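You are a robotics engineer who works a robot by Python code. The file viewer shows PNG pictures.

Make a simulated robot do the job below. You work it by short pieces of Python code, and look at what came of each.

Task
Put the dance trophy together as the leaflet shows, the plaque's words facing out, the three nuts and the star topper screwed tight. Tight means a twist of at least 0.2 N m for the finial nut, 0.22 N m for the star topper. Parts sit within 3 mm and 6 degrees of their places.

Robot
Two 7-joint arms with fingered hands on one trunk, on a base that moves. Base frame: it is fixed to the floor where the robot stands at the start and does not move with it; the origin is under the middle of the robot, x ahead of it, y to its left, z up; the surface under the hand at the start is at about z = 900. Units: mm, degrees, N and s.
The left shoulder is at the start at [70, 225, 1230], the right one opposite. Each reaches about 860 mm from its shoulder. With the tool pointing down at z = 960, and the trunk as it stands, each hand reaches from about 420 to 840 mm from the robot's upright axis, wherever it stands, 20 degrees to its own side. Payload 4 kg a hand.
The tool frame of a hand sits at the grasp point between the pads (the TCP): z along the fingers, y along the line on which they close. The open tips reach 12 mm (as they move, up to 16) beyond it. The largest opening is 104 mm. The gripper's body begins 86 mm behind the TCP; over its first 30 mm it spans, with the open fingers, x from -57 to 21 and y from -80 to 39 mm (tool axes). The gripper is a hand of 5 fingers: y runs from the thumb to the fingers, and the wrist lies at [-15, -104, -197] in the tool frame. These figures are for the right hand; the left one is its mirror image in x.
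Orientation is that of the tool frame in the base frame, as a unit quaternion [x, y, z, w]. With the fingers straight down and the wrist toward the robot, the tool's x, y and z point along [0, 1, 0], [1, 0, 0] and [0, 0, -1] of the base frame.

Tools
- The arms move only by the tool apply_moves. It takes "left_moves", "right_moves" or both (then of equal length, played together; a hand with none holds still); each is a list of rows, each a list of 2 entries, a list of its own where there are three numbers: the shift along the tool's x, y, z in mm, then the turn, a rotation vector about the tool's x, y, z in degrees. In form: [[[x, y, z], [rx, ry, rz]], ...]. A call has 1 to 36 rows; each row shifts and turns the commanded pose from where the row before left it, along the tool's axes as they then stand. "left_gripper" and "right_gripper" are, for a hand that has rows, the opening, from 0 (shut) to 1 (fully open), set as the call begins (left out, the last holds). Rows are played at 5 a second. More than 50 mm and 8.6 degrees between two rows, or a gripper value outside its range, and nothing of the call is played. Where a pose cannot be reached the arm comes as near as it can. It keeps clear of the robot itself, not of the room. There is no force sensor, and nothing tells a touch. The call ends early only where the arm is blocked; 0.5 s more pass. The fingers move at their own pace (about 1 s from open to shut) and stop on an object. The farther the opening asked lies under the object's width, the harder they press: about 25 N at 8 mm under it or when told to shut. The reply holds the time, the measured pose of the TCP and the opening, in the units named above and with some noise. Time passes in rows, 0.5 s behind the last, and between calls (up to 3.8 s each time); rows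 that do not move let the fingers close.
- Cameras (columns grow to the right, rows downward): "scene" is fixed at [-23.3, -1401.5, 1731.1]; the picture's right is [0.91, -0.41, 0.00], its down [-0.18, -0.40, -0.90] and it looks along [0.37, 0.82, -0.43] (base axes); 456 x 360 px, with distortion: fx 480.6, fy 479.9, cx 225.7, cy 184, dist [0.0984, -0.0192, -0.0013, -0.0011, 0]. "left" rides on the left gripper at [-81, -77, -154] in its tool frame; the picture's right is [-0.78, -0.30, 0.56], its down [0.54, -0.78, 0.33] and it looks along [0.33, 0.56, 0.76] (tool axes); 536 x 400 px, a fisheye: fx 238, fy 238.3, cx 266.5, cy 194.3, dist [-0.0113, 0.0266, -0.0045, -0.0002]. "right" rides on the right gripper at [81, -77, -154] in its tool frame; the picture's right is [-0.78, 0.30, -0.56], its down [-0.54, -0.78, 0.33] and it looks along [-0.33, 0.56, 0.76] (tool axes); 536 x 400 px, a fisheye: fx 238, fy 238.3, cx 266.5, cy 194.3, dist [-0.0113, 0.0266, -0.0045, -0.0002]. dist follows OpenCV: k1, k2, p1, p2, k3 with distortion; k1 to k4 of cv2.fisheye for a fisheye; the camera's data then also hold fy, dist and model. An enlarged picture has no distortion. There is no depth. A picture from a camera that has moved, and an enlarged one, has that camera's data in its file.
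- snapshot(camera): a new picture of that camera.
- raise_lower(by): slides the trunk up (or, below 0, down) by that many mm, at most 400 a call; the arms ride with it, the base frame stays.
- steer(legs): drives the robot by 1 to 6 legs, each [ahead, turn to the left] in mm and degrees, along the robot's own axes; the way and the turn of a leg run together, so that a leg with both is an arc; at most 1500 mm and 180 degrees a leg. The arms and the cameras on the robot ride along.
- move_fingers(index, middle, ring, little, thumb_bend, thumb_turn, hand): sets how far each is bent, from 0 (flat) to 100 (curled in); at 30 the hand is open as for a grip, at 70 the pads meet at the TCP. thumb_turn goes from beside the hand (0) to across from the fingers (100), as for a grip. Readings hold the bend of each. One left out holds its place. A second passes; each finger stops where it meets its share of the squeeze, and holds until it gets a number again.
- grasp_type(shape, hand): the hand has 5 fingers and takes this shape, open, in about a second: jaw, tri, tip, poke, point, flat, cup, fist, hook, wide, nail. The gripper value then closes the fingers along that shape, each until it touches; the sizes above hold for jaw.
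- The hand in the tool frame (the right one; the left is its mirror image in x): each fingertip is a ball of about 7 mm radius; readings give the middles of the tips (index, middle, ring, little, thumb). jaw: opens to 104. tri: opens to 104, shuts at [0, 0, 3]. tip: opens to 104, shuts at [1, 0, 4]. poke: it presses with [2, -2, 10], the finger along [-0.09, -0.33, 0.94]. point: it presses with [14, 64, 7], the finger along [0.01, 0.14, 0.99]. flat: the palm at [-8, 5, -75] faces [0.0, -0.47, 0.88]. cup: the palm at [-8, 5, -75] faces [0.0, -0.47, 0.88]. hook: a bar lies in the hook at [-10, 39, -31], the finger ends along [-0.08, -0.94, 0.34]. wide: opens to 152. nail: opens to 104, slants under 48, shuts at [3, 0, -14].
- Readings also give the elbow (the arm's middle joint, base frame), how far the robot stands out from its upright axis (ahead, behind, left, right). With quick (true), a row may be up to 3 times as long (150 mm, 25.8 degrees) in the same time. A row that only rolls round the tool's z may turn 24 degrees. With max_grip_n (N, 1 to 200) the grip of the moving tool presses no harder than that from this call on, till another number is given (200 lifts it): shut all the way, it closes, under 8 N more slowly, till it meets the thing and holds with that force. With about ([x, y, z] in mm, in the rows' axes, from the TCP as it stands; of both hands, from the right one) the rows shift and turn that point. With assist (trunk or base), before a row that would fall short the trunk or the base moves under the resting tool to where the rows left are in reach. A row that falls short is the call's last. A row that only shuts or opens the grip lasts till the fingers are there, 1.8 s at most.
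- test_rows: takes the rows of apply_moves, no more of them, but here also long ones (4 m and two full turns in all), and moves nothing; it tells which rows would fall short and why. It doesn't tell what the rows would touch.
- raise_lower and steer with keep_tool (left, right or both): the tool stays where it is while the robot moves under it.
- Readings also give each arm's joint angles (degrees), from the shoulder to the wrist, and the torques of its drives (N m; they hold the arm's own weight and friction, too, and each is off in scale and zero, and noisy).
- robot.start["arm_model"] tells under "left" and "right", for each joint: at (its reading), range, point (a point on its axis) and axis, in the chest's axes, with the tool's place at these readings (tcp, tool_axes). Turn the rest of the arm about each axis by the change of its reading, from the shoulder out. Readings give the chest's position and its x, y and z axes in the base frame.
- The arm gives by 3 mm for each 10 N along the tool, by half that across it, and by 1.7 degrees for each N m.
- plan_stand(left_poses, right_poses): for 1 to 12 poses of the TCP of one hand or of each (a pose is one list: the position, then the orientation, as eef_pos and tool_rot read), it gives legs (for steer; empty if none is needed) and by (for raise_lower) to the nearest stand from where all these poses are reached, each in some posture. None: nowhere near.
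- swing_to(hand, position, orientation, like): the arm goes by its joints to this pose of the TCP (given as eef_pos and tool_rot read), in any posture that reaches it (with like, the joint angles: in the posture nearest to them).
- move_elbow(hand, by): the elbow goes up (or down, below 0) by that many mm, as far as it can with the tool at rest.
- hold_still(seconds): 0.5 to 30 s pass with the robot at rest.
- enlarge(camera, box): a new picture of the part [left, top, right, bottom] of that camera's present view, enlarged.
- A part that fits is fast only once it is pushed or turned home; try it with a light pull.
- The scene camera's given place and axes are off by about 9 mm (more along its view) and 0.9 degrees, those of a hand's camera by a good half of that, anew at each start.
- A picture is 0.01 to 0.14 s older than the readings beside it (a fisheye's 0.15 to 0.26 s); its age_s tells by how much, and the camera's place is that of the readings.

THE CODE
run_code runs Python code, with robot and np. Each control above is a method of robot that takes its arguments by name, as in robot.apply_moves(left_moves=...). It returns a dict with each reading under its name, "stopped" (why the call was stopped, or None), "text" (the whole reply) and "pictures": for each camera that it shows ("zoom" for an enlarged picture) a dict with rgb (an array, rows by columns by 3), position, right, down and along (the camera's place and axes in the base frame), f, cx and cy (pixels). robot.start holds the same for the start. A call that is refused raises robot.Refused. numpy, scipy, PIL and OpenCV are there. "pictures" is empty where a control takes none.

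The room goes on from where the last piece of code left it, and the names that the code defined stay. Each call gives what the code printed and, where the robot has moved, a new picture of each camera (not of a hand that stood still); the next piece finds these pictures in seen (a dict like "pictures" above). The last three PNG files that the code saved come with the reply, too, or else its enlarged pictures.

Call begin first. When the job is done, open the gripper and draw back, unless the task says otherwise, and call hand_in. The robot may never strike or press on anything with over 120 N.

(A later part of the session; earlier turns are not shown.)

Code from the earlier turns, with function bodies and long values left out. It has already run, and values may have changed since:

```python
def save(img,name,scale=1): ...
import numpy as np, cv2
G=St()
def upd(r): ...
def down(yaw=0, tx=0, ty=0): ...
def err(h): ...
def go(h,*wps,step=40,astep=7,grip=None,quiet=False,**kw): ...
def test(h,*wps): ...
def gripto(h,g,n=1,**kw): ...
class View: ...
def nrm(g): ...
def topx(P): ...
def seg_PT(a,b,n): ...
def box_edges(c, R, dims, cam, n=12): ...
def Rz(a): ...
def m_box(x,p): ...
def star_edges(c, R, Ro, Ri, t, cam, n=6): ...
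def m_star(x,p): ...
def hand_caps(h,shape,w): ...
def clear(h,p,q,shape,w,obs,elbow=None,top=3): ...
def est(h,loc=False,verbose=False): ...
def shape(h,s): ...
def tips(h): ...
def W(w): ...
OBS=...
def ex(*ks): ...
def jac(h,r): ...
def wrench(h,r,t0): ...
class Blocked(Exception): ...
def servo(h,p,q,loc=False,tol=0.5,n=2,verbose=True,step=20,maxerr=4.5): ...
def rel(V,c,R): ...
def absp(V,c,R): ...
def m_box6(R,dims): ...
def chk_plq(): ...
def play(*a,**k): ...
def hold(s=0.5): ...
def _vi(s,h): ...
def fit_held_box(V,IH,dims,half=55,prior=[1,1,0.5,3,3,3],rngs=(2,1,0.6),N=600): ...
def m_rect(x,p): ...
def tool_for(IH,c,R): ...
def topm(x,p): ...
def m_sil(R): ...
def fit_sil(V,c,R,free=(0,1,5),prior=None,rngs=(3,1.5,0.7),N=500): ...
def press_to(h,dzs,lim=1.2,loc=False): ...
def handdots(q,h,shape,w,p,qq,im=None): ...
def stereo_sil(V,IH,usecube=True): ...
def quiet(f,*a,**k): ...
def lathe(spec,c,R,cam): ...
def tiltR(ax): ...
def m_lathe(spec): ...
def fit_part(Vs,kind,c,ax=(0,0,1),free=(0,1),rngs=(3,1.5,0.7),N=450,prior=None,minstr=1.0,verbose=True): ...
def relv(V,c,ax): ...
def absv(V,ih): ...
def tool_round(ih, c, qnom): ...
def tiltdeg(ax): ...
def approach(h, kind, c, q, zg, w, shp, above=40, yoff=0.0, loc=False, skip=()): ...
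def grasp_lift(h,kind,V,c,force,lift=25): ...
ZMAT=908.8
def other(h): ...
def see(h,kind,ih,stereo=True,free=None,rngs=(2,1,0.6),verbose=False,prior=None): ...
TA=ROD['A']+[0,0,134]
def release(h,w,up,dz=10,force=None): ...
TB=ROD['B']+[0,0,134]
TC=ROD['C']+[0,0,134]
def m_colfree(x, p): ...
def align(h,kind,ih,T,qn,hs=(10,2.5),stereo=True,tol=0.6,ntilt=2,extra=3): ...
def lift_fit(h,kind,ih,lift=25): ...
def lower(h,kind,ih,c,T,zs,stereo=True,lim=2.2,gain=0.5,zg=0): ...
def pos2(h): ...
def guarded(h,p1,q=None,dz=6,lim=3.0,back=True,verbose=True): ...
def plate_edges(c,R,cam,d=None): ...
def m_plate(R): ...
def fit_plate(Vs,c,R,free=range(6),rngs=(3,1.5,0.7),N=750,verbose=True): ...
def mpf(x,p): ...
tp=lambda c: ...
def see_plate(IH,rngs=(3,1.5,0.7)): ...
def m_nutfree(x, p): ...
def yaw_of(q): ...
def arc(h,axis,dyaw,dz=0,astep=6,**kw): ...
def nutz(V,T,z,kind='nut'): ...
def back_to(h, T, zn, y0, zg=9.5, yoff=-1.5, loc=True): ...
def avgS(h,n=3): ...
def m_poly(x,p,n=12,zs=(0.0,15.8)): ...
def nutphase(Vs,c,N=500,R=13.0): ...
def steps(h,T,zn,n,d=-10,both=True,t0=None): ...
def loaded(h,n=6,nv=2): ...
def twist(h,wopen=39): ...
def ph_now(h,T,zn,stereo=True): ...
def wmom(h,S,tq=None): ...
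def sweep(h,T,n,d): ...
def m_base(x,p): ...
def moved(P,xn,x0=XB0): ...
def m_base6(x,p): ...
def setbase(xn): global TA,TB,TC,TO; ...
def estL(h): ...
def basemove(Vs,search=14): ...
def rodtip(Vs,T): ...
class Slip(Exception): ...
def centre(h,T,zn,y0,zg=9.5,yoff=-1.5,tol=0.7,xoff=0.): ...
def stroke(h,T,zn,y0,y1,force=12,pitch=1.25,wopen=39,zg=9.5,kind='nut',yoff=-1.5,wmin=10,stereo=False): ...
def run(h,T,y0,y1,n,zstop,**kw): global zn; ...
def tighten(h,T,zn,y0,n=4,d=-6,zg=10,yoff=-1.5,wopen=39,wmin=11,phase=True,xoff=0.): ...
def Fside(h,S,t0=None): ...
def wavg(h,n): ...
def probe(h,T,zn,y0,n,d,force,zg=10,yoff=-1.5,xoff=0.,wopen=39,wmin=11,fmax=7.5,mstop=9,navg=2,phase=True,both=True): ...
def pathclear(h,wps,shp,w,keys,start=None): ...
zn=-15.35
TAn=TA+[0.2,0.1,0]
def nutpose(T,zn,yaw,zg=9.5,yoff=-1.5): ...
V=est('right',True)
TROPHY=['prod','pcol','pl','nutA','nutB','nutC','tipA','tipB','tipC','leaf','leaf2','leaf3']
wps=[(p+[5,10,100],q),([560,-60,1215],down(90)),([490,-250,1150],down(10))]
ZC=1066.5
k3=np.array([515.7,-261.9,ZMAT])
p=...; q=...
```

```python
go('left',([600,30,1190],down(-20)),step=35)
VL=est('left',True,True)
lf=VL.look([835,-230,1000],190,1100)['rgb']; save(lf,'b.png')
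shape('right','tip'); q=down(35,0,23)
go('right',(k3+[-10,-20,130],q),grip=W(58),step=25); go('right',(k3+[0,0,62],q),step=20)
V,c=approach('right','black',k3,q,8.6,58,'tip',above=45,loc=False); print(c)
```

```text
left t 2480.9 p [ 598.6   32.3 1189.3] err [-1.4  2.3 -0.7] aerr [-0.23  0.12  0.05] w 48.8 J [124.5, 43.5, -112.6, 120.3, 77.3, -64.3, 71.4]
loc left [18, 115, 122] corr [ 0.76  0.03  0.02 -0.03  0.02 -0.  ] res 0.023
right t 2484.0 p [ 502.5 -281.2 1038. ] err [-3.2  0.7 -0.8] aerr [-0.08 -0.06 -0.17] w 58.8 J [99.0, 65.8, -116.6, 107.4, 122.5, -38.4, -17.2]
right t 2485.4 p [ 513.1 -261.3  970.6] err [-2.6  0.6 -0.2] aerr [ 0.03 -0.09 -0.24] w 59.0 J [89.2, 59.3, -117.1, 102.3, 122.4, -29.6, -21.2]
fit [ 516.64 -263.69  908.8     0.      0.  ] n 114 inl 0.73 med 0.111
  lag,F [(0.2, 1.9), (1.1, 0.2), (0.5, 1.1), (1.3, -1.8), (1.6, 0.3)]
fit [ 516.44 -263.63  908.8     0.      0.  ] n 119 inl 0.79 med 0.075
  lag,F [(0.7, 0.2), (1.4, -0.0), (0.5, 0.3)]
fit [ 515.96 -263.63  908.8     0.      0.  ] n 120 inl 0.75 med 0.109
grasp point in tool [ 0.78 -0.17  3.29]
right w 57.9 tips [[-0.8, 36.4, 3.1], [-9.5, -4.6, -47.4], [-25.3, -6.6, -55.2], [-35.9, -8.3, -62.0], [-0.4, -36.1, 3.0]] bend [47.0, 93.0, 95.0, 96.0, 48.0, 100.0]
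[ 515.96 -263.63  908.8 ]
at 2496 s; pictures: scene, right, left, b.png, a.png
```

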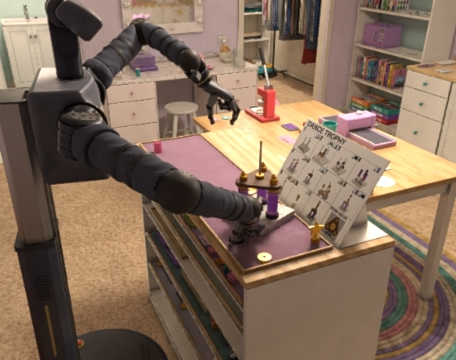

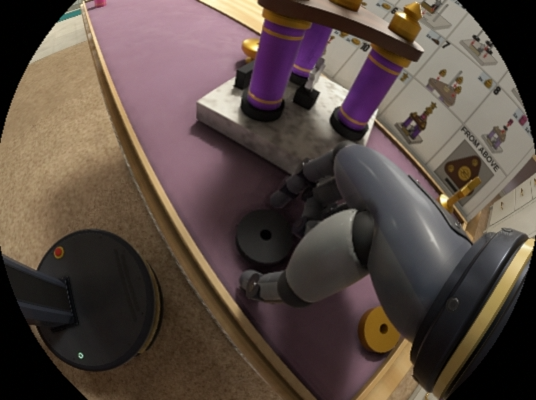

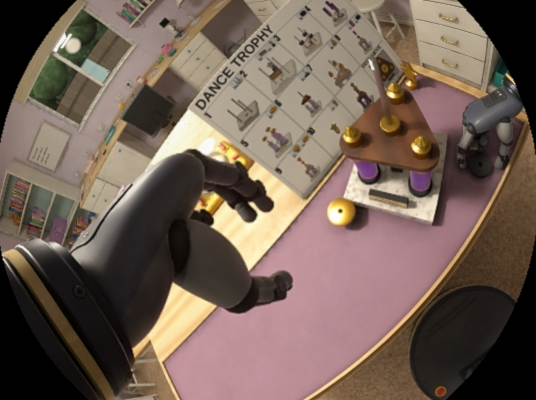

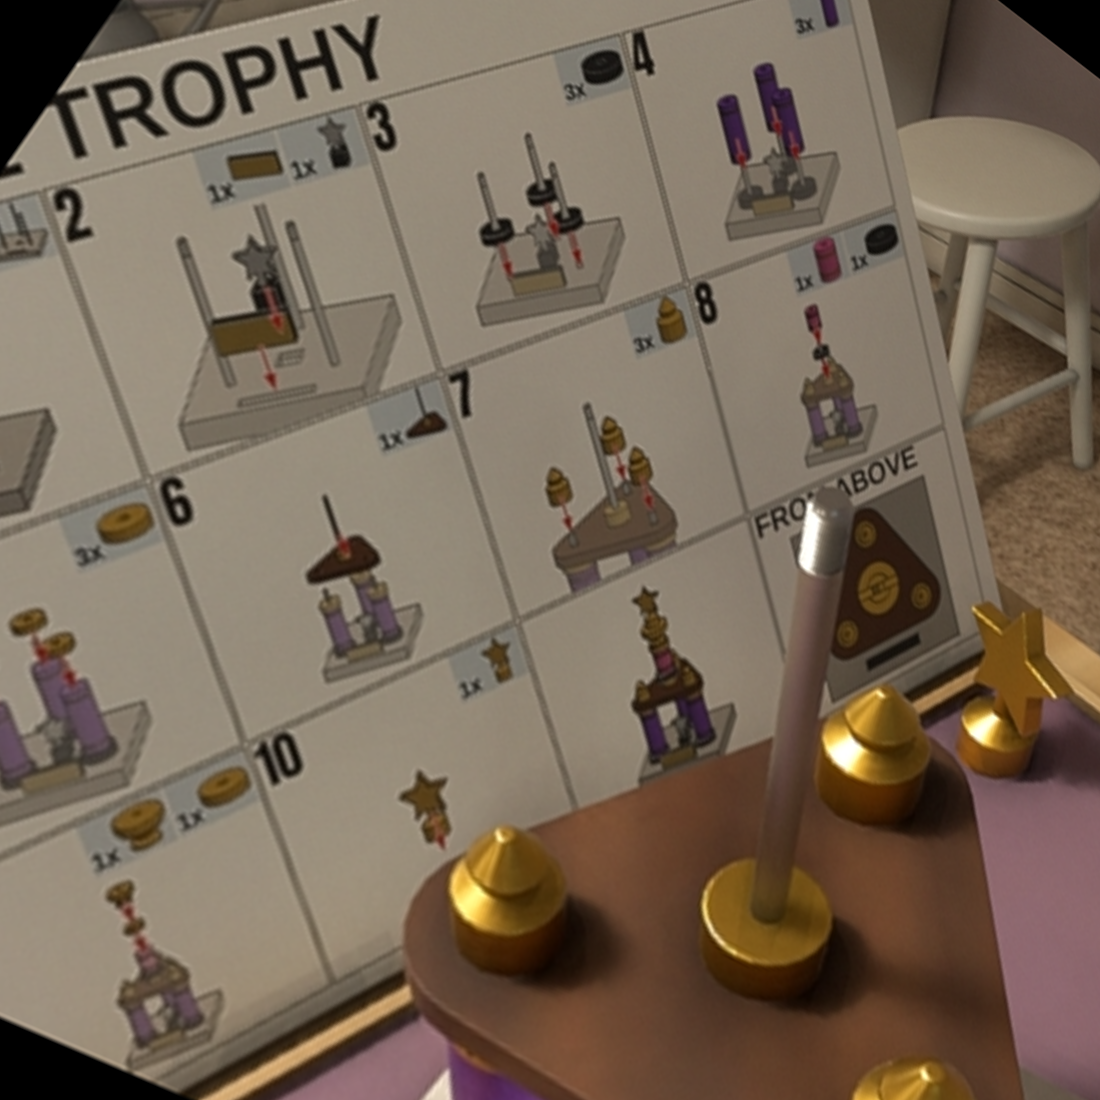

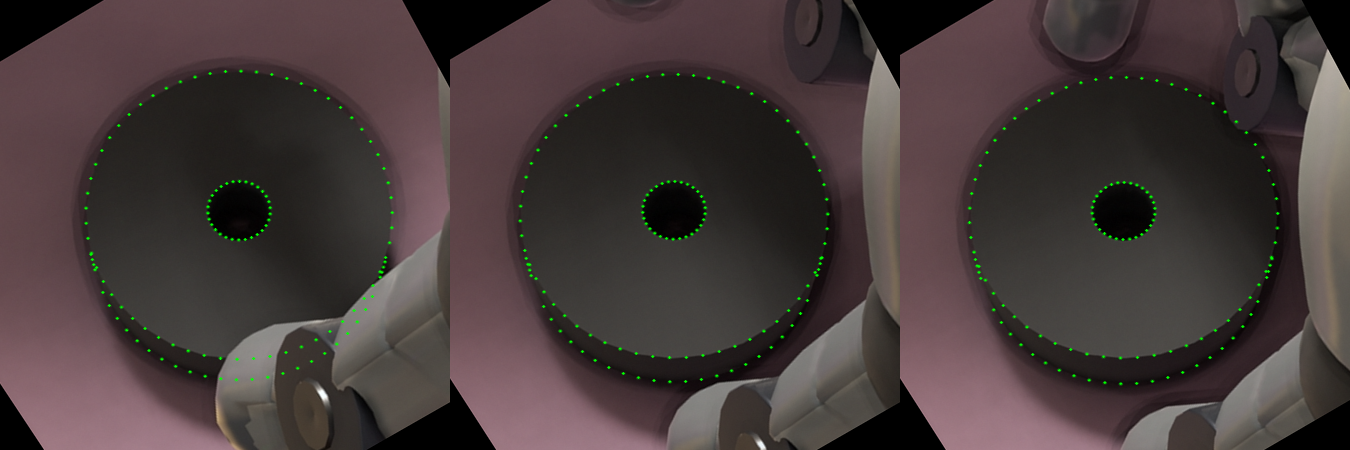

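```python
ex_=V.q.apply([1,0,0]); ex_[2]=0; ex_/=np.linalg.norm(ex_)
G.cmd['right']=(V.p,V.q); go('right',(V.p+ex_*1.1,V.q),quiet=True); V=View('right'); c,_,im=fit_part([V],'black',c); print(V.q.inv().apply(c+[0,0,8.6]-V.p))
ih=grasp_lift('right','black',V,c,10)
p,q=G.cmd['right']; qn=down(22,0,23)
wps=[(p+[-10,-10,120],q),([530,-270,1215],qn),(TO+[0,0,40],qn)]
print(pathclear('right',wps,'tip',44,TROPHY)); go('right',*wps,step=22); tips('right')
VL=est('left',True,True); VR=est('right',True,True)
t,im=rodtip([VL,VR],TO); print(t-TO); save(im,'b.png')
V,c,ax,im,Vs=see('right','black',ih); ih=relv(V,c,ax); print(c-TO,tiltdeg(ax),ih); save(im,'a.png',1.3)
```

```text
fit [ 516.24 -263.75  908.8     0.      0.  ] n 119 inl 0.79 med 0.105
[0.26 0.29 3.26]
right w 37.4 tips [[0.0, 23.0, 3.7], [-8.4, -4.2, -55.2], [-25.0, -7.3, -62.4], [-35.9, -8.2, -68.1], [0.1, -30.6, 3.4]] bend [57.0, 98.0, 99.0, 100.0, 55.0, 100.0]
right w 37.2 tips [[0.0, 23.0, 3.7], [-8.6, -2.8, -55.7], [-24.0, -5.5, -62.9], [-35.9, -7.4, -67.5], [0.4, -29.6, 3.0]] bend [57.0, 99.0, 100.0, 100.0, 54.0, 100.0]
fit [ 516.21 -265.03  934.34    3.81  -10.19] n 99 inl 0.65 med 0.168
in hand [-4.47 -0.91 10.6 ] tilt [-10.18  -3.79]
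[(23.3, 'pl', 0), (50.3, 'pl', 1), (28.6, 'prod', 2)]
right t 2505.1 p [ 646.9 -164.9 1222. ] err [ 1.5  -1.5   0.55] aerr [-0.04 -0.08  0.45] w 37.2 J [114.2, 37.3, -109.3, 88.3, 121.0, -45.3, 17.4]
right w 37.2 tips [[0.0, 23.0, 3.7], [-8.6, -2.8, -55.7], [-24.0, -5.5, -62.9], [-35.9, -7.4, -67.5], [0.4, -29.6, 3.0]] bend [57.0, 99.0, 100.0, 100.0, 54.0, 100.0]
loc left [17, 115, 89] corr [ 1.29 -0.31  0.   -0.02  0.02 -0.05] res 0.033
loc right [28, 54, 17] corr [ 1.14 -0.51 -0.92  0.01 -0.01 -0.03] res 0.049
fit [ 639.21 -157.11 1180.2     0.      0.  ] n 34 inl 0.76 med 0.138
[-6.19  6.29  6.75]
[-0.79 -1.84 27.35] [0.41 0.27] (array([-4.33, -2.99, 11.54]), array([ 0.39,  0.01, -0.92]))
at 2506 s; pictures: scene, right, b.png, a.png
```

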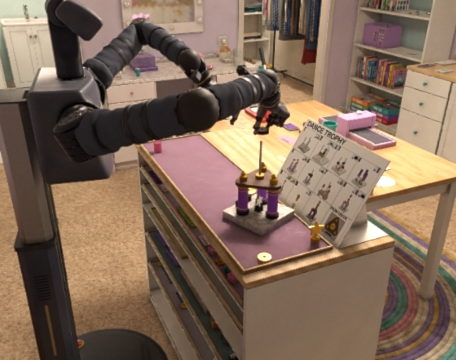

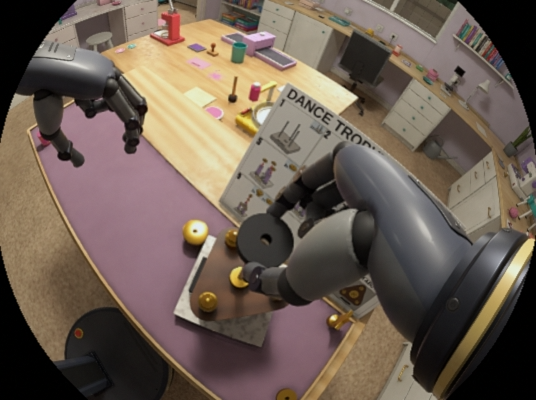

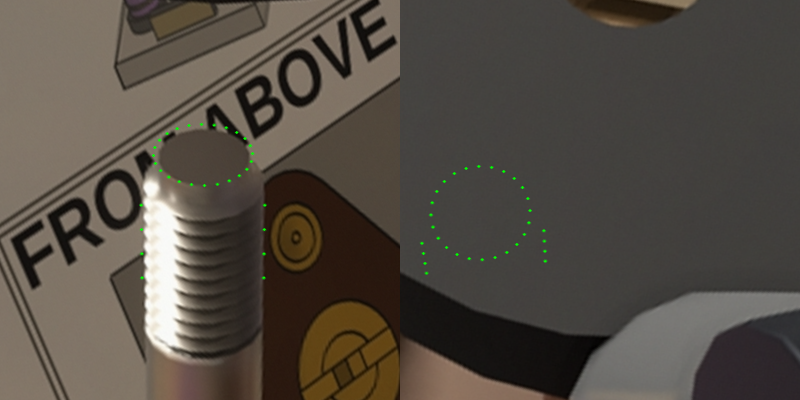

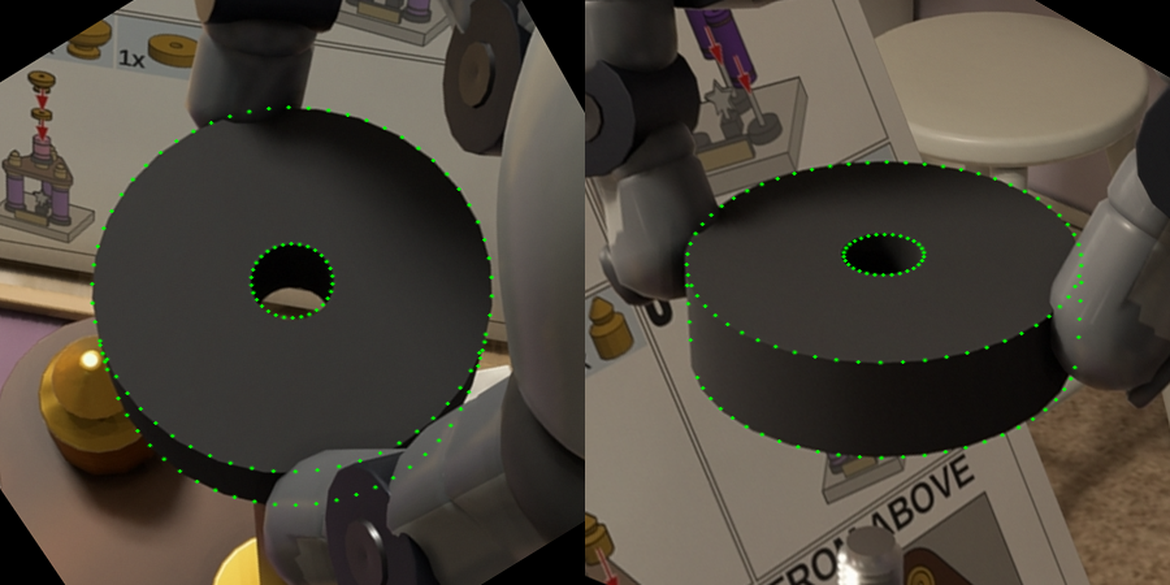

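```python
G.cmd['right']=(V.p,V.q); p,q=G.cmd['right']
go('right',(p+[35,-20,0],q),step=20,quiet=True)
VL=est('left',True,True); VR=est('right',True,True)
t,im=rodtip([VL,VR],TO); print(t-TO); save(im,'b.png')
assert np.linalg.norm(t-TO)<2.5
TT=t.copy(); G.cmd['right']=(VR.p,VR.q)
go('right',tool_round(ih,TT+[0,0,22],qn),step=15,quiet=True)
ih,c,ax=align('right','black',ih,TT,qn,hs=(8,2,1.5))
```

```text
loc left [17, 115, 100] corr [ 0.12  0.12  0.26 -0.04 -0.01 -0.05] res 0.025
loc right [24, 63, 26] corr [ 0.2   0.19  0.23  0.05 -0.08  0.08] res 0.029
fit [ 644.55 -163.04 1173.71    0.      0.  ] n 64 inl 0.86 med 0.119
[-0.85  0.36  0.26]
  at [ 0.32  0.62 21.62] [ 0.23 -0.06] ih [-4.56 -2.85 11.8 ]
  at [0.62 0.38 7.9 ] [-0.43  0.05] ih [-4.66 -2.71 12.03]
  at [-0.56  1.22  2.4 ] [ 0.1  -0.22] ih [-4.57 -2.86 11.88]
  at [ 0.28 -0.14  1.31] [-1.5  -0.26] ih [-5.24 -2.57 12.22]
at 2512 s; pictures: scene, right, b.png, a.png
```

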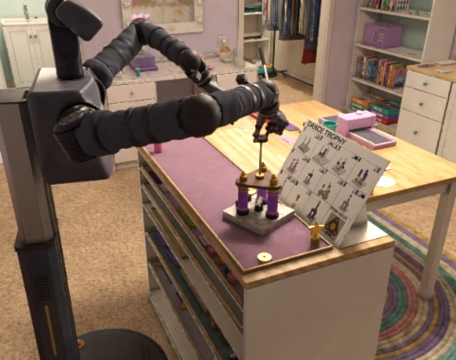

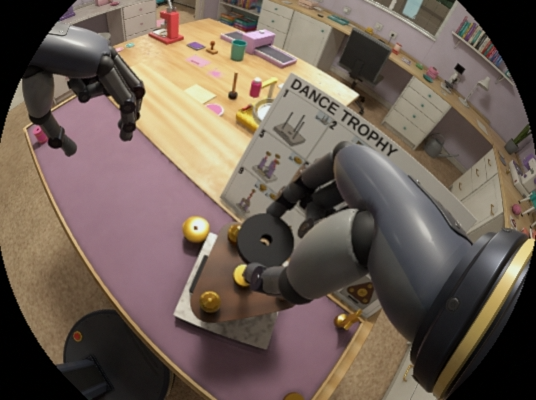

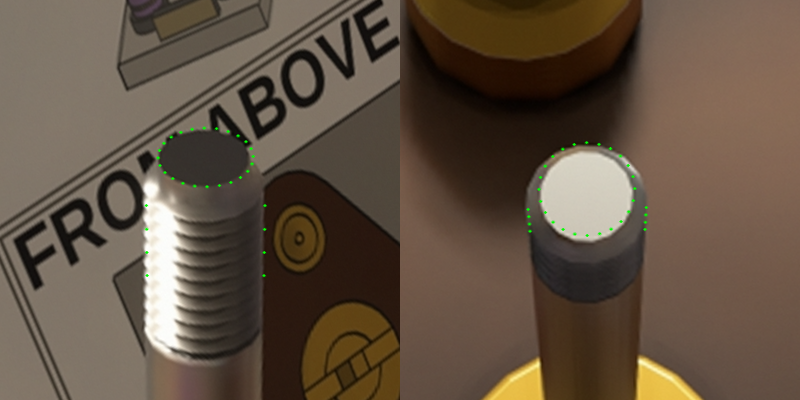

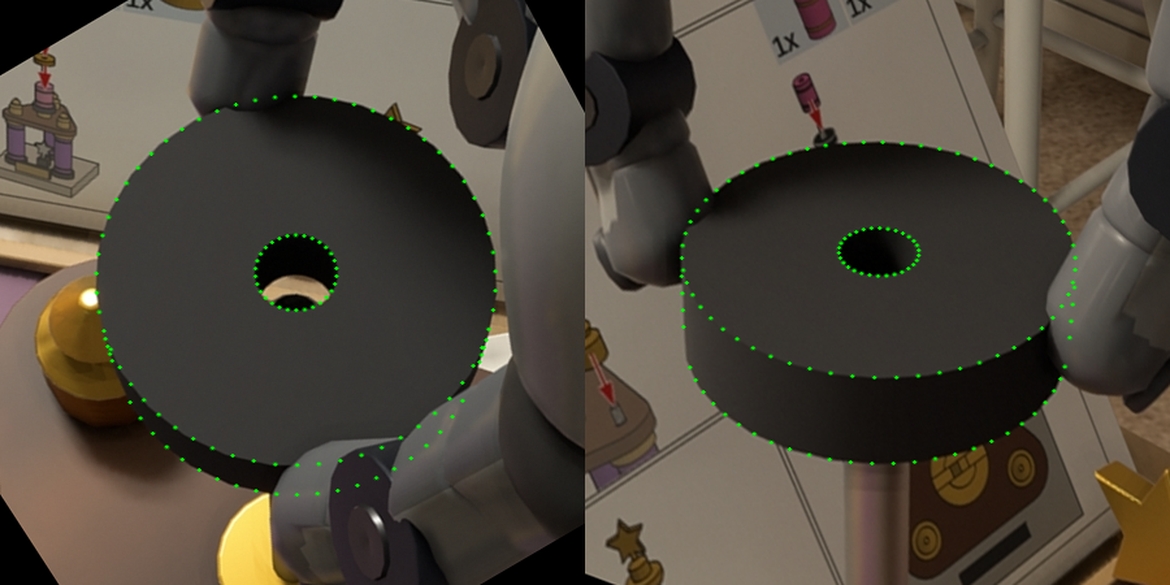

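```python
ih,c,ax,ok=lower('right','black',ih,c,TT+[0.2,-0.1,0],[-1.5,-4,-8,-14],gain=0.4)
if ok: ih,c,ax,ok=lower('right','black',ih,c,TT+[0.3,-0.1,0],[-25,-40,-55],gain=0.3)
print(ok)
```

```text
z -1.5 part [-0.07  0.34 -0.65] tilt [-0.31 -0.25] lag 0.9 grip xy [ 0.25 -0.2 ] slip [ 0.8  -0.09 -0.31]
  z -4 part [ 0.4  -0.4  -3.73] tilt [-0.44 -0.21] lag 0.3 grip xy [ 0.67 -0.87] slip [ 0.6  -0.07 -0.04]
  z -8 part [-0.15  0.12 -7.61] tilt [-0.35 -0.26] lag 0.4 grip xy [ 0.06 -0.41] slip [ 0.67  0.   -0.13]
  z -14 part [ -0.64   0.82 -13.2 ] tilt [-0.35 -0.26] lag 0.8 grip xy [-0.3   0.34] slip [ 0.69 -0.14 -0.15]
  z -25 part [ -0.2   -0.27 -27.07] tilt [-0.45 -0.21] lag -2.1 grip xy [-0.29 -0.3 ] slip [-0.01  0.1   0.03]
  z -40 part [ -0.59   0.17 -40.65] tilt [ 0.49 -0.16] lag -0.6 grip xy [-0.37 -0.36] slip [ 0.55 -0.01  0.17]
  z -55 part [  0.59  -0.66 -55.95] tilt [-0.58 -0.16] lag -1.0 grip xy [ 0.51 -0.53] slip [-0.32  0.02  0.38]
True
at 2522 s; pictures: scene, right, a.png
```

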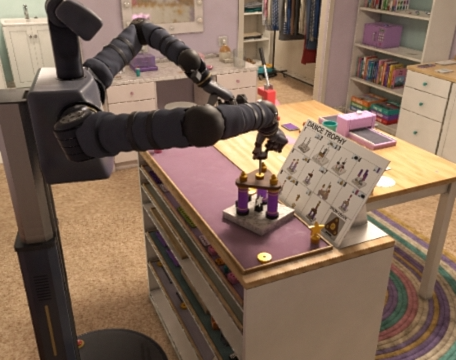

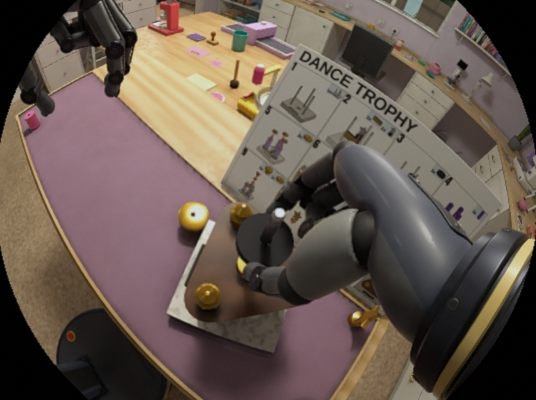

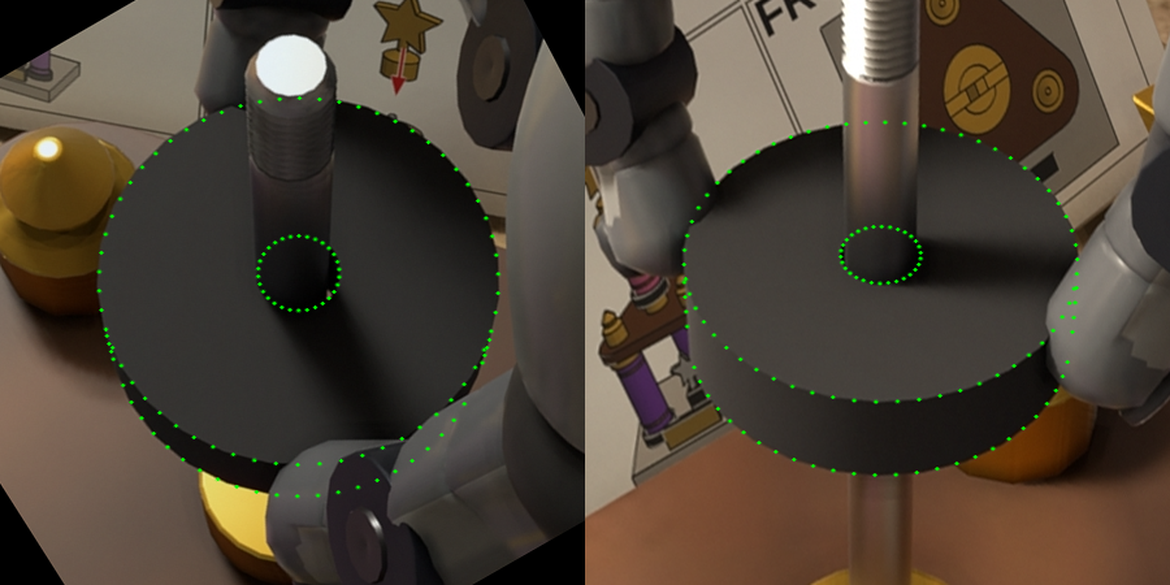

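```python
T2=TT+[0.3,-0.1,0]
ih,c,ax,ok=lower('right','black',ih,c,T2,[-70,-85,-97,-106,-111.5,-114.5],gain=0.3)
print(ok,c[2],ZC)
p,q=G.cmd['right']; print(clear('right',p,q,'tip',56,{k:OBS[k] for k in TROPHY if k!='pcol'},top=3))
```

```text
z -70 part [  0.12   0.25 -69.26] tilt [ 0.47 -0.14] lag 0.7 grip xy [ 0.23 -0.36] slip [ 0.78  0.13 -0.28]
  z -85 part [ -0.7    0.53 -84.57] tilt [-0.83 -0.65] lag 0.4 grip xy [-0.42  0.24] slip [ 0.59 -0.15 -0.43]
  z -97 part [ -0.31  -0.39 -96.84] tilt [-0.71 -0.62] lag 0.2 grip xy [-0.06 -0.68] slip [ 0.56 -0.12 -0.4 ]
  z -106 part [  -0.5    -0.29 -106.01] tilt [-1.04 -0.49] lag -0.0 grip xy [-0.17 -0.5 ] slip [ 0.55 -0.22 -0.45]
  z -111.5 part [  -0.57    0.08 -110.85] tilt [-0.76 -0.55] lag 0.6 grip xy [-0.28 -0.14] slip [ 0.55 -0.18 -0.49]
  z -114.5 part [  -0.23    0.14 -114.36] tilt [-0.88 -0.49] lag 0.1 grip xy [-0.03 -0.11] slip [ 0.5  -0.09 -0.39]
True 1067.3512741981858 1066.5
[(8.1, 'prod', 4), (8.6, 'nutA', 2), (9.4, 'nutB', 14)]
at 2530 s; pictures: scene, right, a.png
```

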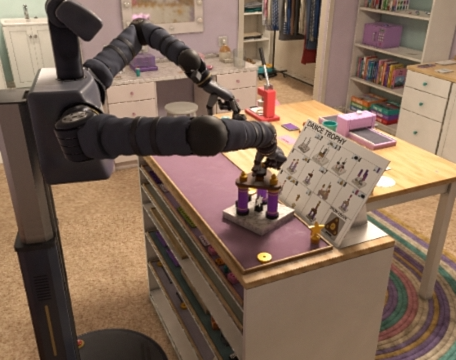

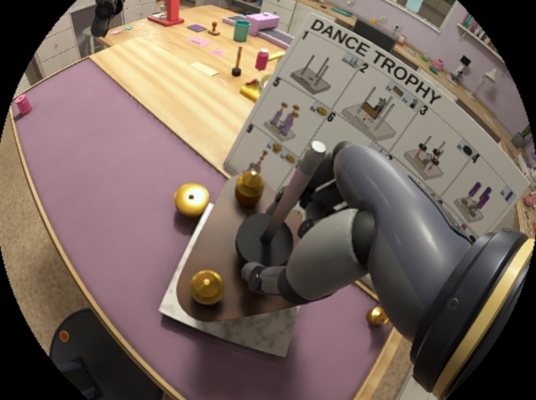

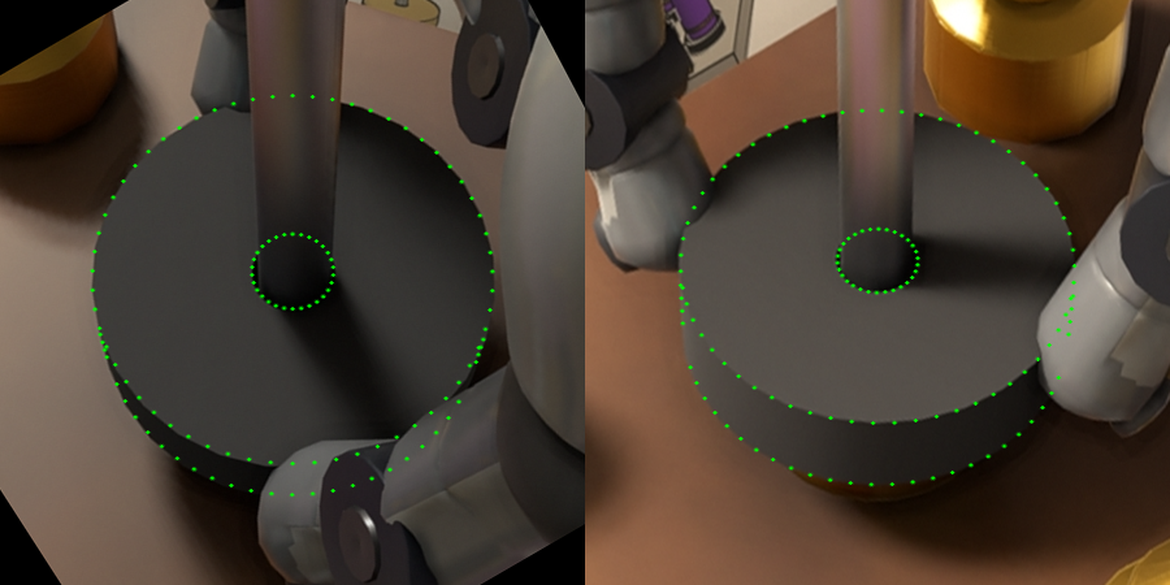

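```python
p,q=G.cmd['right']; go('right',(p+[0,0,-0.6],q),quiet=True)
gripto('right',W(56),4); tips('right'); p,q=G.cmd['right']
ex_=q.apply([1,0,0]); ex_[2]=0; ex_/=np.linalg.norm(ex_); ey_=q.apply([0,1,0])
wps=[(p-ey_*2+[0,0,14],q),(p-ey_*2-ex_*4+[0,0,35],q),(p-ex_*70+[0,0,60],q)]
print(pathclear('right',wps,'tip',56,[k for k in TROPHY if k!='pcol']))
guarded('right',*wps[0],dz=5); guarded('right',*wps[1],dz=8); go('right',wps[2],step=18)
VL=est('left',True); VR=est('right',True)
c,ax,im=fit_part([VL,VR],'black',[TO[0],TO[1],ZC],free=range(5)); print(c,c-TO,tiltdeg(ax),basemove([VL,VR])); save(im,'a.png',1.3)
t,im=rodtip([VL,VR],TO); print(t-TO); save(im,'b.png')
```

```text
right w 56.5 tips [[1.0, 35.7, 3.1], [-9.3, -4.1, -48.5], [-25.1, -6.1, -56.5], [-35.3, -7.8, -62.1], [-0.6, -36.0, 2.4]] bend [48.0, 93.0, 95.0, 96.0, 47.0, 100.0]
[(7.9, 'prod', 4), (9.9, 'prod', 4), (20.2, 'prod', 4)]
  lag,F [(1.4, 0.6), (0.2, -1.7), (1.7, 0.7)]
  lag,F [(-2.0, -1.6), (-0.5, 0.5), (-1.3, 0.9)]
right t 2537.0 p [ 672.6 -227.8 1141.1] err [-1.1  -1.43  1.02] aerr [ 0.14  0.1  -0.  ] w 56.5 J [103.7, 40.6, -108.1, 80.4, 123.6, -44.0, 2.8]
fit [ 644.69 -163.06 1065.65    0.05   -0.43] n 234 inl 0.92 med 0.081
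[ 644.69 -163.06 1065.65] [  -0.71    0.33 -115.8 ] [-0.43 -0.05] (array([ 645.61, -162.68,   22.5 ]), 54, 0.1689614884215871)
fit [ 644.58 -163.08 1173.48    0.      0.  ] n 64 inl 0.97 med 0.074
[-0.82  0.32  0.03]
at 2538 s; pictures: scene, right, a.png, b.png
```

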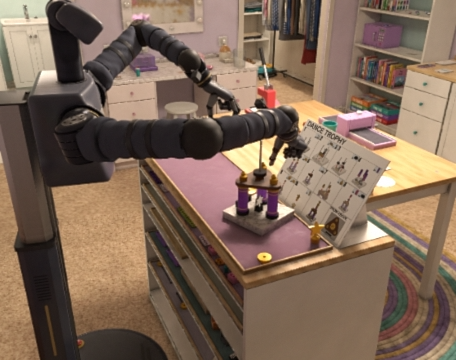

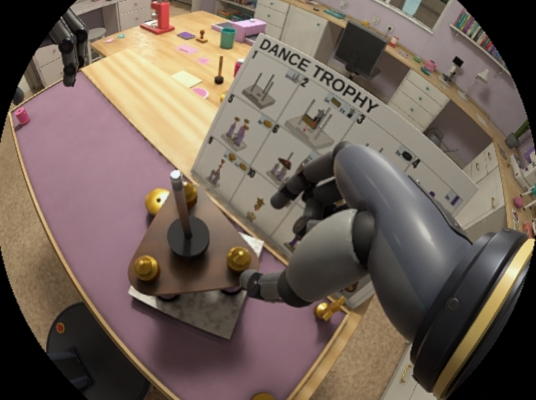

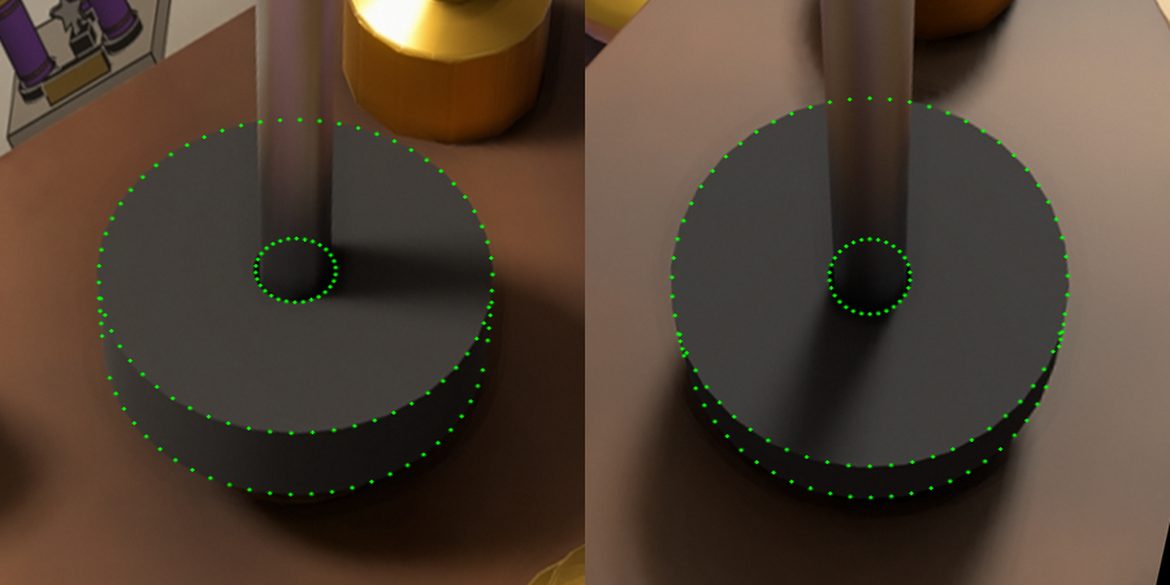

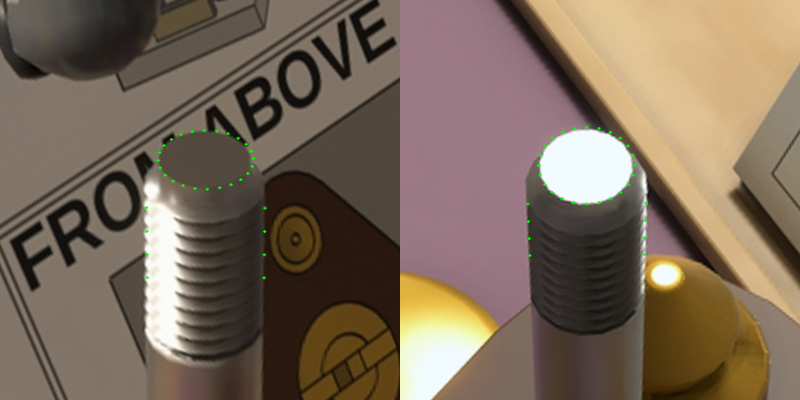

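```python
TT=np.array([644.6,-163.06,1181.5]); ZK=1077.65
OBS['prod']=(TT[0],TT[1],4,1181.5); OBS['stack']=(TT[0],TT[1],22,ZK); TROPHY.append('stack')
G.cmd['right']=(VR.p,VR.q)
go('right',([660,-320,1170],down(30,0,10)),([620,-380,1190],down(35)),step=25)
q=down(-30); print(clear('left',np.array([TT[0],TT[1],ZK+37])-q.apply([0,-1.5,3.5]),q,'tri',46,{k:OBS[k] for k in TROPHY},top=3))
pk=np.array([500.5,516,ZMAT]); q=down(35); G.cmd['left']=(VL.p,VL.q)
go('left',([560,300,1130],down(10)),(pk+[0,0,130],q),grip=W(50),step=35)
go('left',(pk+[0,0,75],q))
V,c=approach('left','pink',pk,q,37,50,'tri',above=34,yoff=-1.5); print(c)
```

```text
right t 2539.5 p [ 619.2 -379.1 1189. ] err [-0.8  0.9 -1. ] aerr [0.11 0.2  0.08] w 56.5 J [113.0, 57.2, -107.2, 86.7, 114.3, -57.9, -20.5]
[(12.0, 'prod', 7), (26.4, 'tipC', 2), (26.7, 'tipB', 14)]
left t 2543.1 p [ 501.6  514.2 1037.9] err [ 1.1 -1.8 -0.9] aerr [-0.26 -0.25 -0.38] w 48.8 J [124.5, 124.9, -120.0, 122.5, 46.9, -73.6, 47.9]
left t 2544.0 p [502.6 516.9 981.4] err [ 2.1  0.9 -2.4] aerr [-0.31 -0.1  -0.28] w 48.8 J [124.8, 125.8, -130.0, 118.9, 40.2, -65.1, 51.1]
fit [500.39 515.18 908.8    0.     0.  ] n 111 inl 0.83 med 0.05
  lag,F [(0.3, 1.4), (0.3, -1.5), (1.4, 0.8)]
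fit [500.4  515.63 908.8    0.     0.  ] n 111 inl 0.81 med 0.062
  lag,F [(0.7, -0.3), (0.5, -0.4), (0.2, 1.3), (-0.5, -0.2)]
fit [500.58 515.87 908.8    0.     0.  ] n 111 inl 0.8 med 0.094
grasp point in tool [-0.58 -2.16  4.22]
left w 48.8 tips [[-9.2, 31.3, 4.8], [9.4, 32.2, 4.5], [24.5, -7.0, -55.0], [35.1, -8.0, -61.5], [0.1, -32.4, 2.8]] bend [51.0, 51.0, 95.0, 96.0, 51.0, 100.0]
[500.58 515.87 908.8 ]
at 2553 s; pictures: scene, right, left, a.png
```

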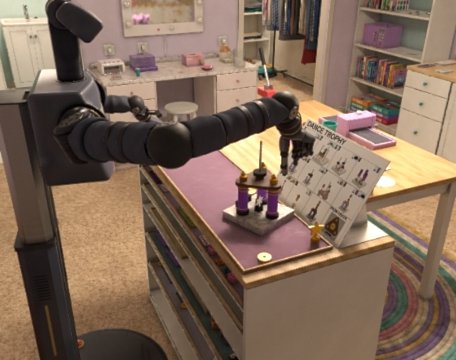

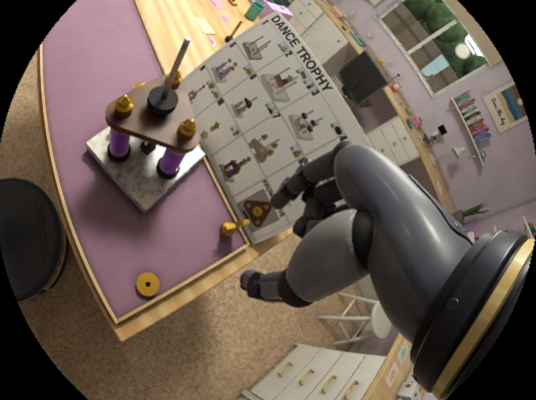

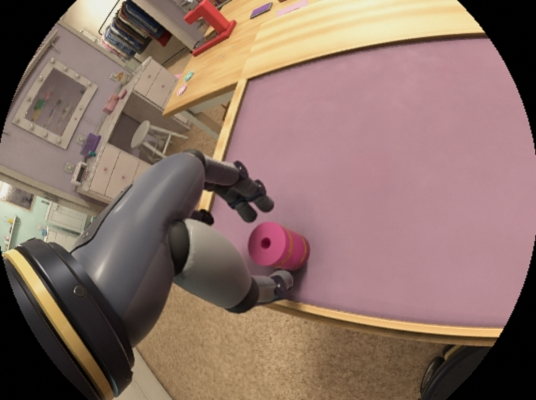

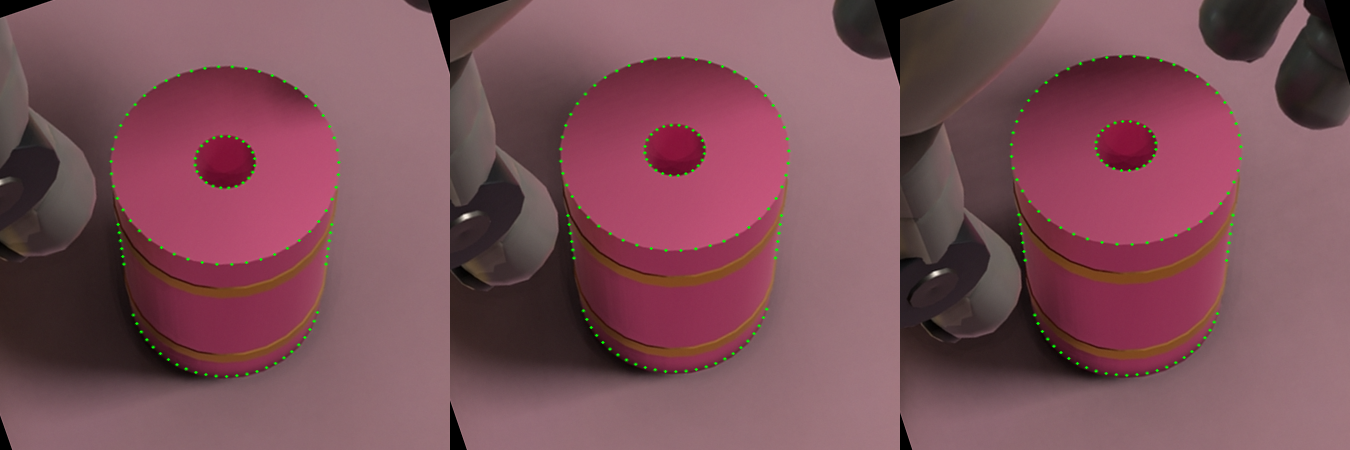

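```python
G.cmd['left']=(V.p,V.q); go('left',(V.p+V.q.apply([-0.8,0,0]),V.q),quiet=True); V=View('left'); c,_,im=fit_part([V],'pink',c); print(V.q.inv().apply(c+[0,0,37]-V.p))
ih=grasp_lift('left','pink',V,c,10)
p,q=G.cmd['left']; qn=down(-30)
wps=[(p+[0,0,80],q),([560,300,1180],down(5)),([600,0,1250],qn),(TT+[0,0,70],qn)]
print(test('left',*wps).split('\n')[0]); go('left',wps[0],step=20); go('left',*wps[1:],step=28); tips('left')
V,c,ax,im,Vs=see('left','pink',ih); ih=relv(V,c,ax); print(c-TT,tiltdeg(ax),ih); save(im,'a.png',1.3)
```

```text
fit [500.72 515.89 908.8    0.     0.  ] n 111 inl 0.78 med 0.16
[ 0.61 -2.83  4.38]
left w 24.1 tips [[-9.0, 16.9, 4.8], [8.6, 16.9, 3.8], [25.5, -6.3, -64.8], [36.4, -6.2, -69.7], [0.2, -23.7, 2.6]] bend [62.0, 63.0, 100.0, 100.0, 58.0, 100.0]
left w 23.2 tips [[-9.0, 16.9, 4.8], [9.2, 17.8, 3.5], [25.4, -4.8, -65.8], [36.6, -4.5, -70.5], [0.4, -23.3, 3.2]] bend [62.0, 63.0, 100.0, 100.0, 58.0, 100.0]
fit [501.29 515.15 932.72  -0.33   1.73] n 107 inl 0.89 med 0.098
in hand [ 0.38 -2.73 41.38] tilt [1.73 0.33]
every row is in reach
left t 2559.9 p [ 502.8  516.2 1053.5] err [ 0.32 -0.74 -1.51] aerr [ 0.03 -0.03  0.03] w 23.3 J [124.5, 123.7, -117.1, 122.5, 48.9, -76.3, 47.4]
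left t 2566.2 p [ 645.6 -164.5 1247.8] err [ 1.   -1.44 -3.7 ] aerr [ 0.1   0.06 -0.41] w 23.5 J [118.6, 11.2, -102.4, 83.0, 89.0, -64.3, 55.5]
left w 23.5 tips [[-8.7, 16.3, 4.3], [8.2, 17.4, 4.6], [25.4, -4.8, -65.8], [36.6, -4.5, -70.5], [-0.1, -23.0, 2.6]] bend [62.0, 62.0, 100.0, 100.0, 58.0, 100.0]
[-3.67 -0.16 26.59] [2.81 1.19] (array([-1.89, -3.2 , 40.95]), array([ 0.04,  0.03, -1.  ]))
at 2567 s; pictures: scene, left, a.png
```

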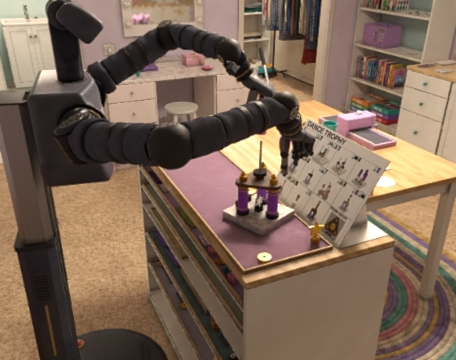

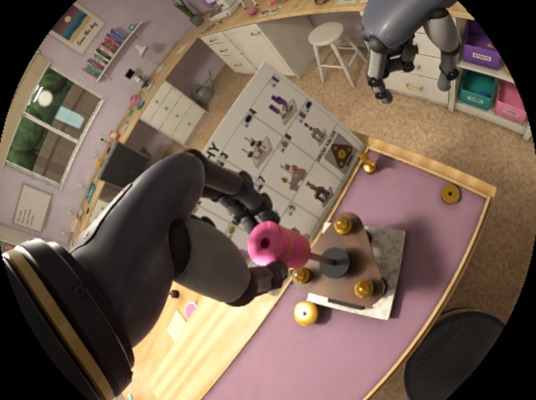

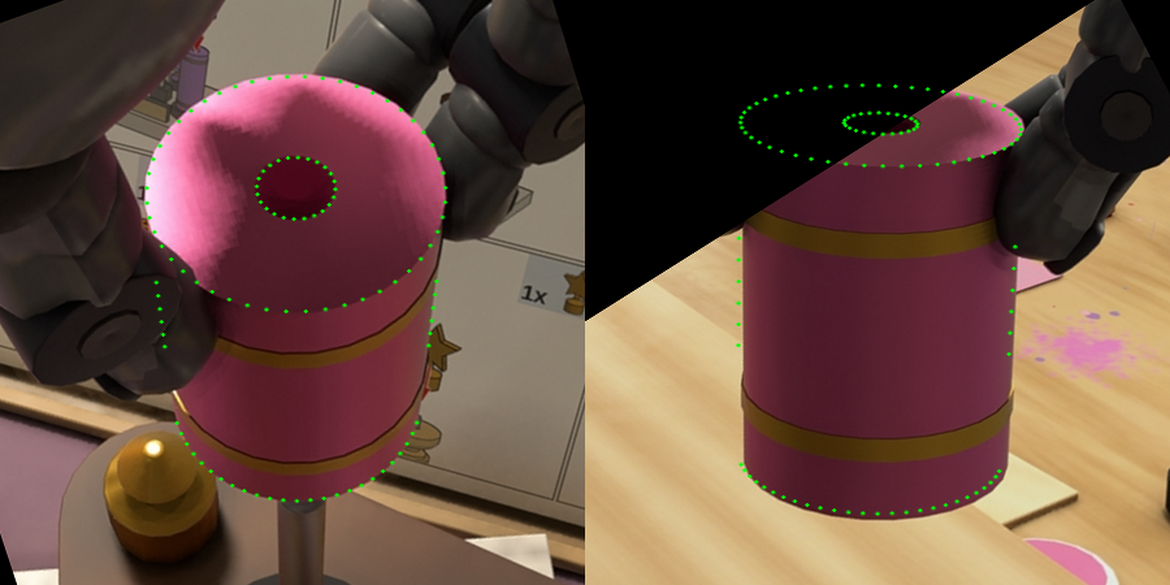

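```python
V,c,ax,im,Vs=see('left','pink',ih,rngs=(3,2,1,0.6),verbose=True); ih=relv(V,c,ax)
ih,c,ax=align('left','pink',ih,TT,qn,hs=(10,3,1.5))
t,im=rodtip([est('right',True)],TT); print(t-TT)
```

```text
fit [ 641.07 -163.17 1208.08   -1.14    2.79] n 157 inl 0.78 med 0.128
  at [-3.48 -0.14 26.56] [2.74 1.18] ih [-1.78 -3.06 40.98]
  at [ 1.43 -0.41 10.07] [-0.46 -0.55] ih [-1.43 -2.94 40.79]
  at [-1.79  0.46  3.01] [0.83 0.28] ih [-2.15 -3.29 40.78]
  at [ 0.13 -0.05  2.21] [0.46 0.09] ih [-1.75 -2.99 40.92]
fit [ 647.78 -159.92 1170.58    0.      0.  ] n 27 inl 0.93 med 0.102
[ 3.18  3.14 -2.92]
at 2570 s; pictures: scene, left, a.png
```

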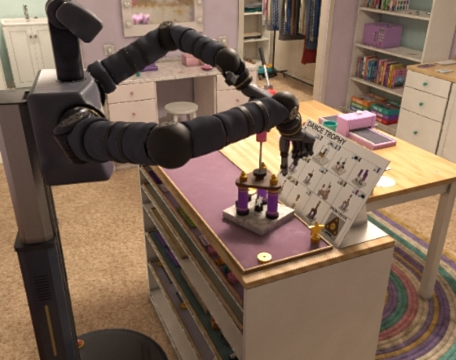

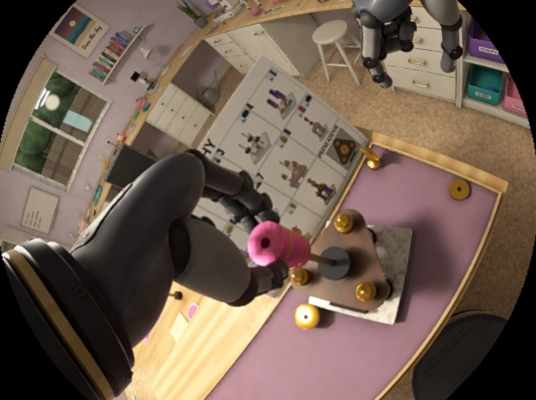

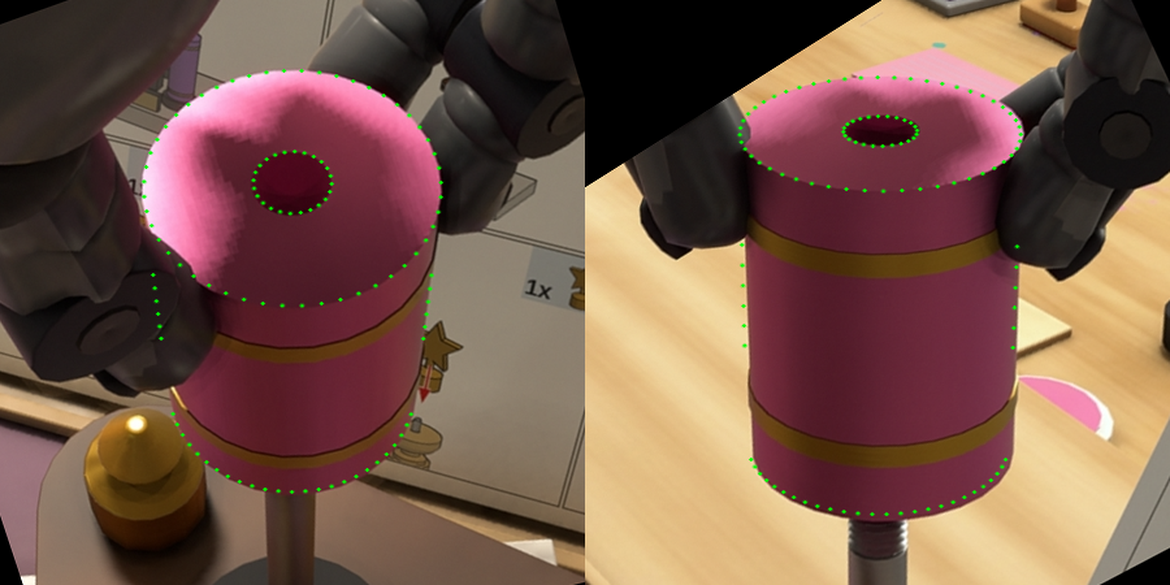

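```python
Tq=TT+[-0.2,0.15,0]
ih,c,ax,ok=lower('left','pink',ih,c,Tq,[-1.5,-4,-8,-15],gain=0.4)
if ok: ih,c,ax,ok=lower('left','pink',ih,c,TT,[-26,-38,-50,-65,-80,-93,-100,-103.2],gain=0.2)
print(ok,c[2],ZK)
```

```text
z -1.5 part [-0.5  -0.39 -1.45] tilt [0.71 0.3 ] lag 0.1 grip xy [-0.13 -0.21] slip [-0.33 -0.23 -0.2 ]
  z -4 part [-0.53 -0.01 -3.77] tilt [-0.21 -0.2 ] lag 0.2 grip xy [-0.   -0.54] slip [ 0.2  -0.72 -0.12]
  z -8 part [-1.47 -0.45 -9.17] tilt [2.02 0.14] lag -1.2 grip xy [0.42 0.11] slip [-1.45 -1.37  0.51]
  z -15 part [ -1.33   0.21 -16.42] tilt [ 0.7 -1.3] lag -1.4 grip xy [ 0.44 -0.  ] slip [-0.72 -1.65  0.4 ]
  z -26 part [ -1.1    0.21 -25.21] tilt [ 0.67 -1.8 ] lag 0.8 grip xy [-0.89  0.03] slip [ 0.05 -0.28 -0.01]
  z -38 part [ -0.88  -0.38 -36.83] tilt [ 0.48 -0.79] lag 1.2 grip xy [-0.87 -0.13] slip [-0.22  0.12  0.03]
  z -50 part [ -1.31  -0.56 -49.84] tilt [ 1.11 -0.33] lag 0.2 grip xy [-1.01  0.03] slip [-0.66  0.04  0.11]
  z -65 part [ -1.3   -0.67 -63.79] tilt [ 1.04 -0.25] lag 1.2 grip xy [-0.93 -0.6 ] slip [-0.24 -0.28 -0.05]
  z -80 part [ -1.42  -0.53 -78.82] tilt [ 1.36 -0.4 ] lag 1.2 grip xy [-1.03 -0.34] slip [-0.36 -0.24  0.05]
  z -93 part [ -0.94  -0.98 -92.01] tilt [1.29 0.18] lag 1.0 grip xy [-0.31  0.21] slip [-1.34  0.05 -0.05]
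  z -100 part [  0.12  -1.12 -99.51] tilt [0.91 1.16] lag 0.5 grip xy [-0.13 -0.2 ] slip [-0.7   0.66  0.9 ]
  z -103.2 part [  -0.14   -0.92 -101.82] tilt [0.7 0.2] lag 1.4 grip xy [-0.11  0.08] slip [-0.88  0.47  0.27]
True 1079.68222951329 1077.65
at 2587 s; pictures: scene, left, a.png
```

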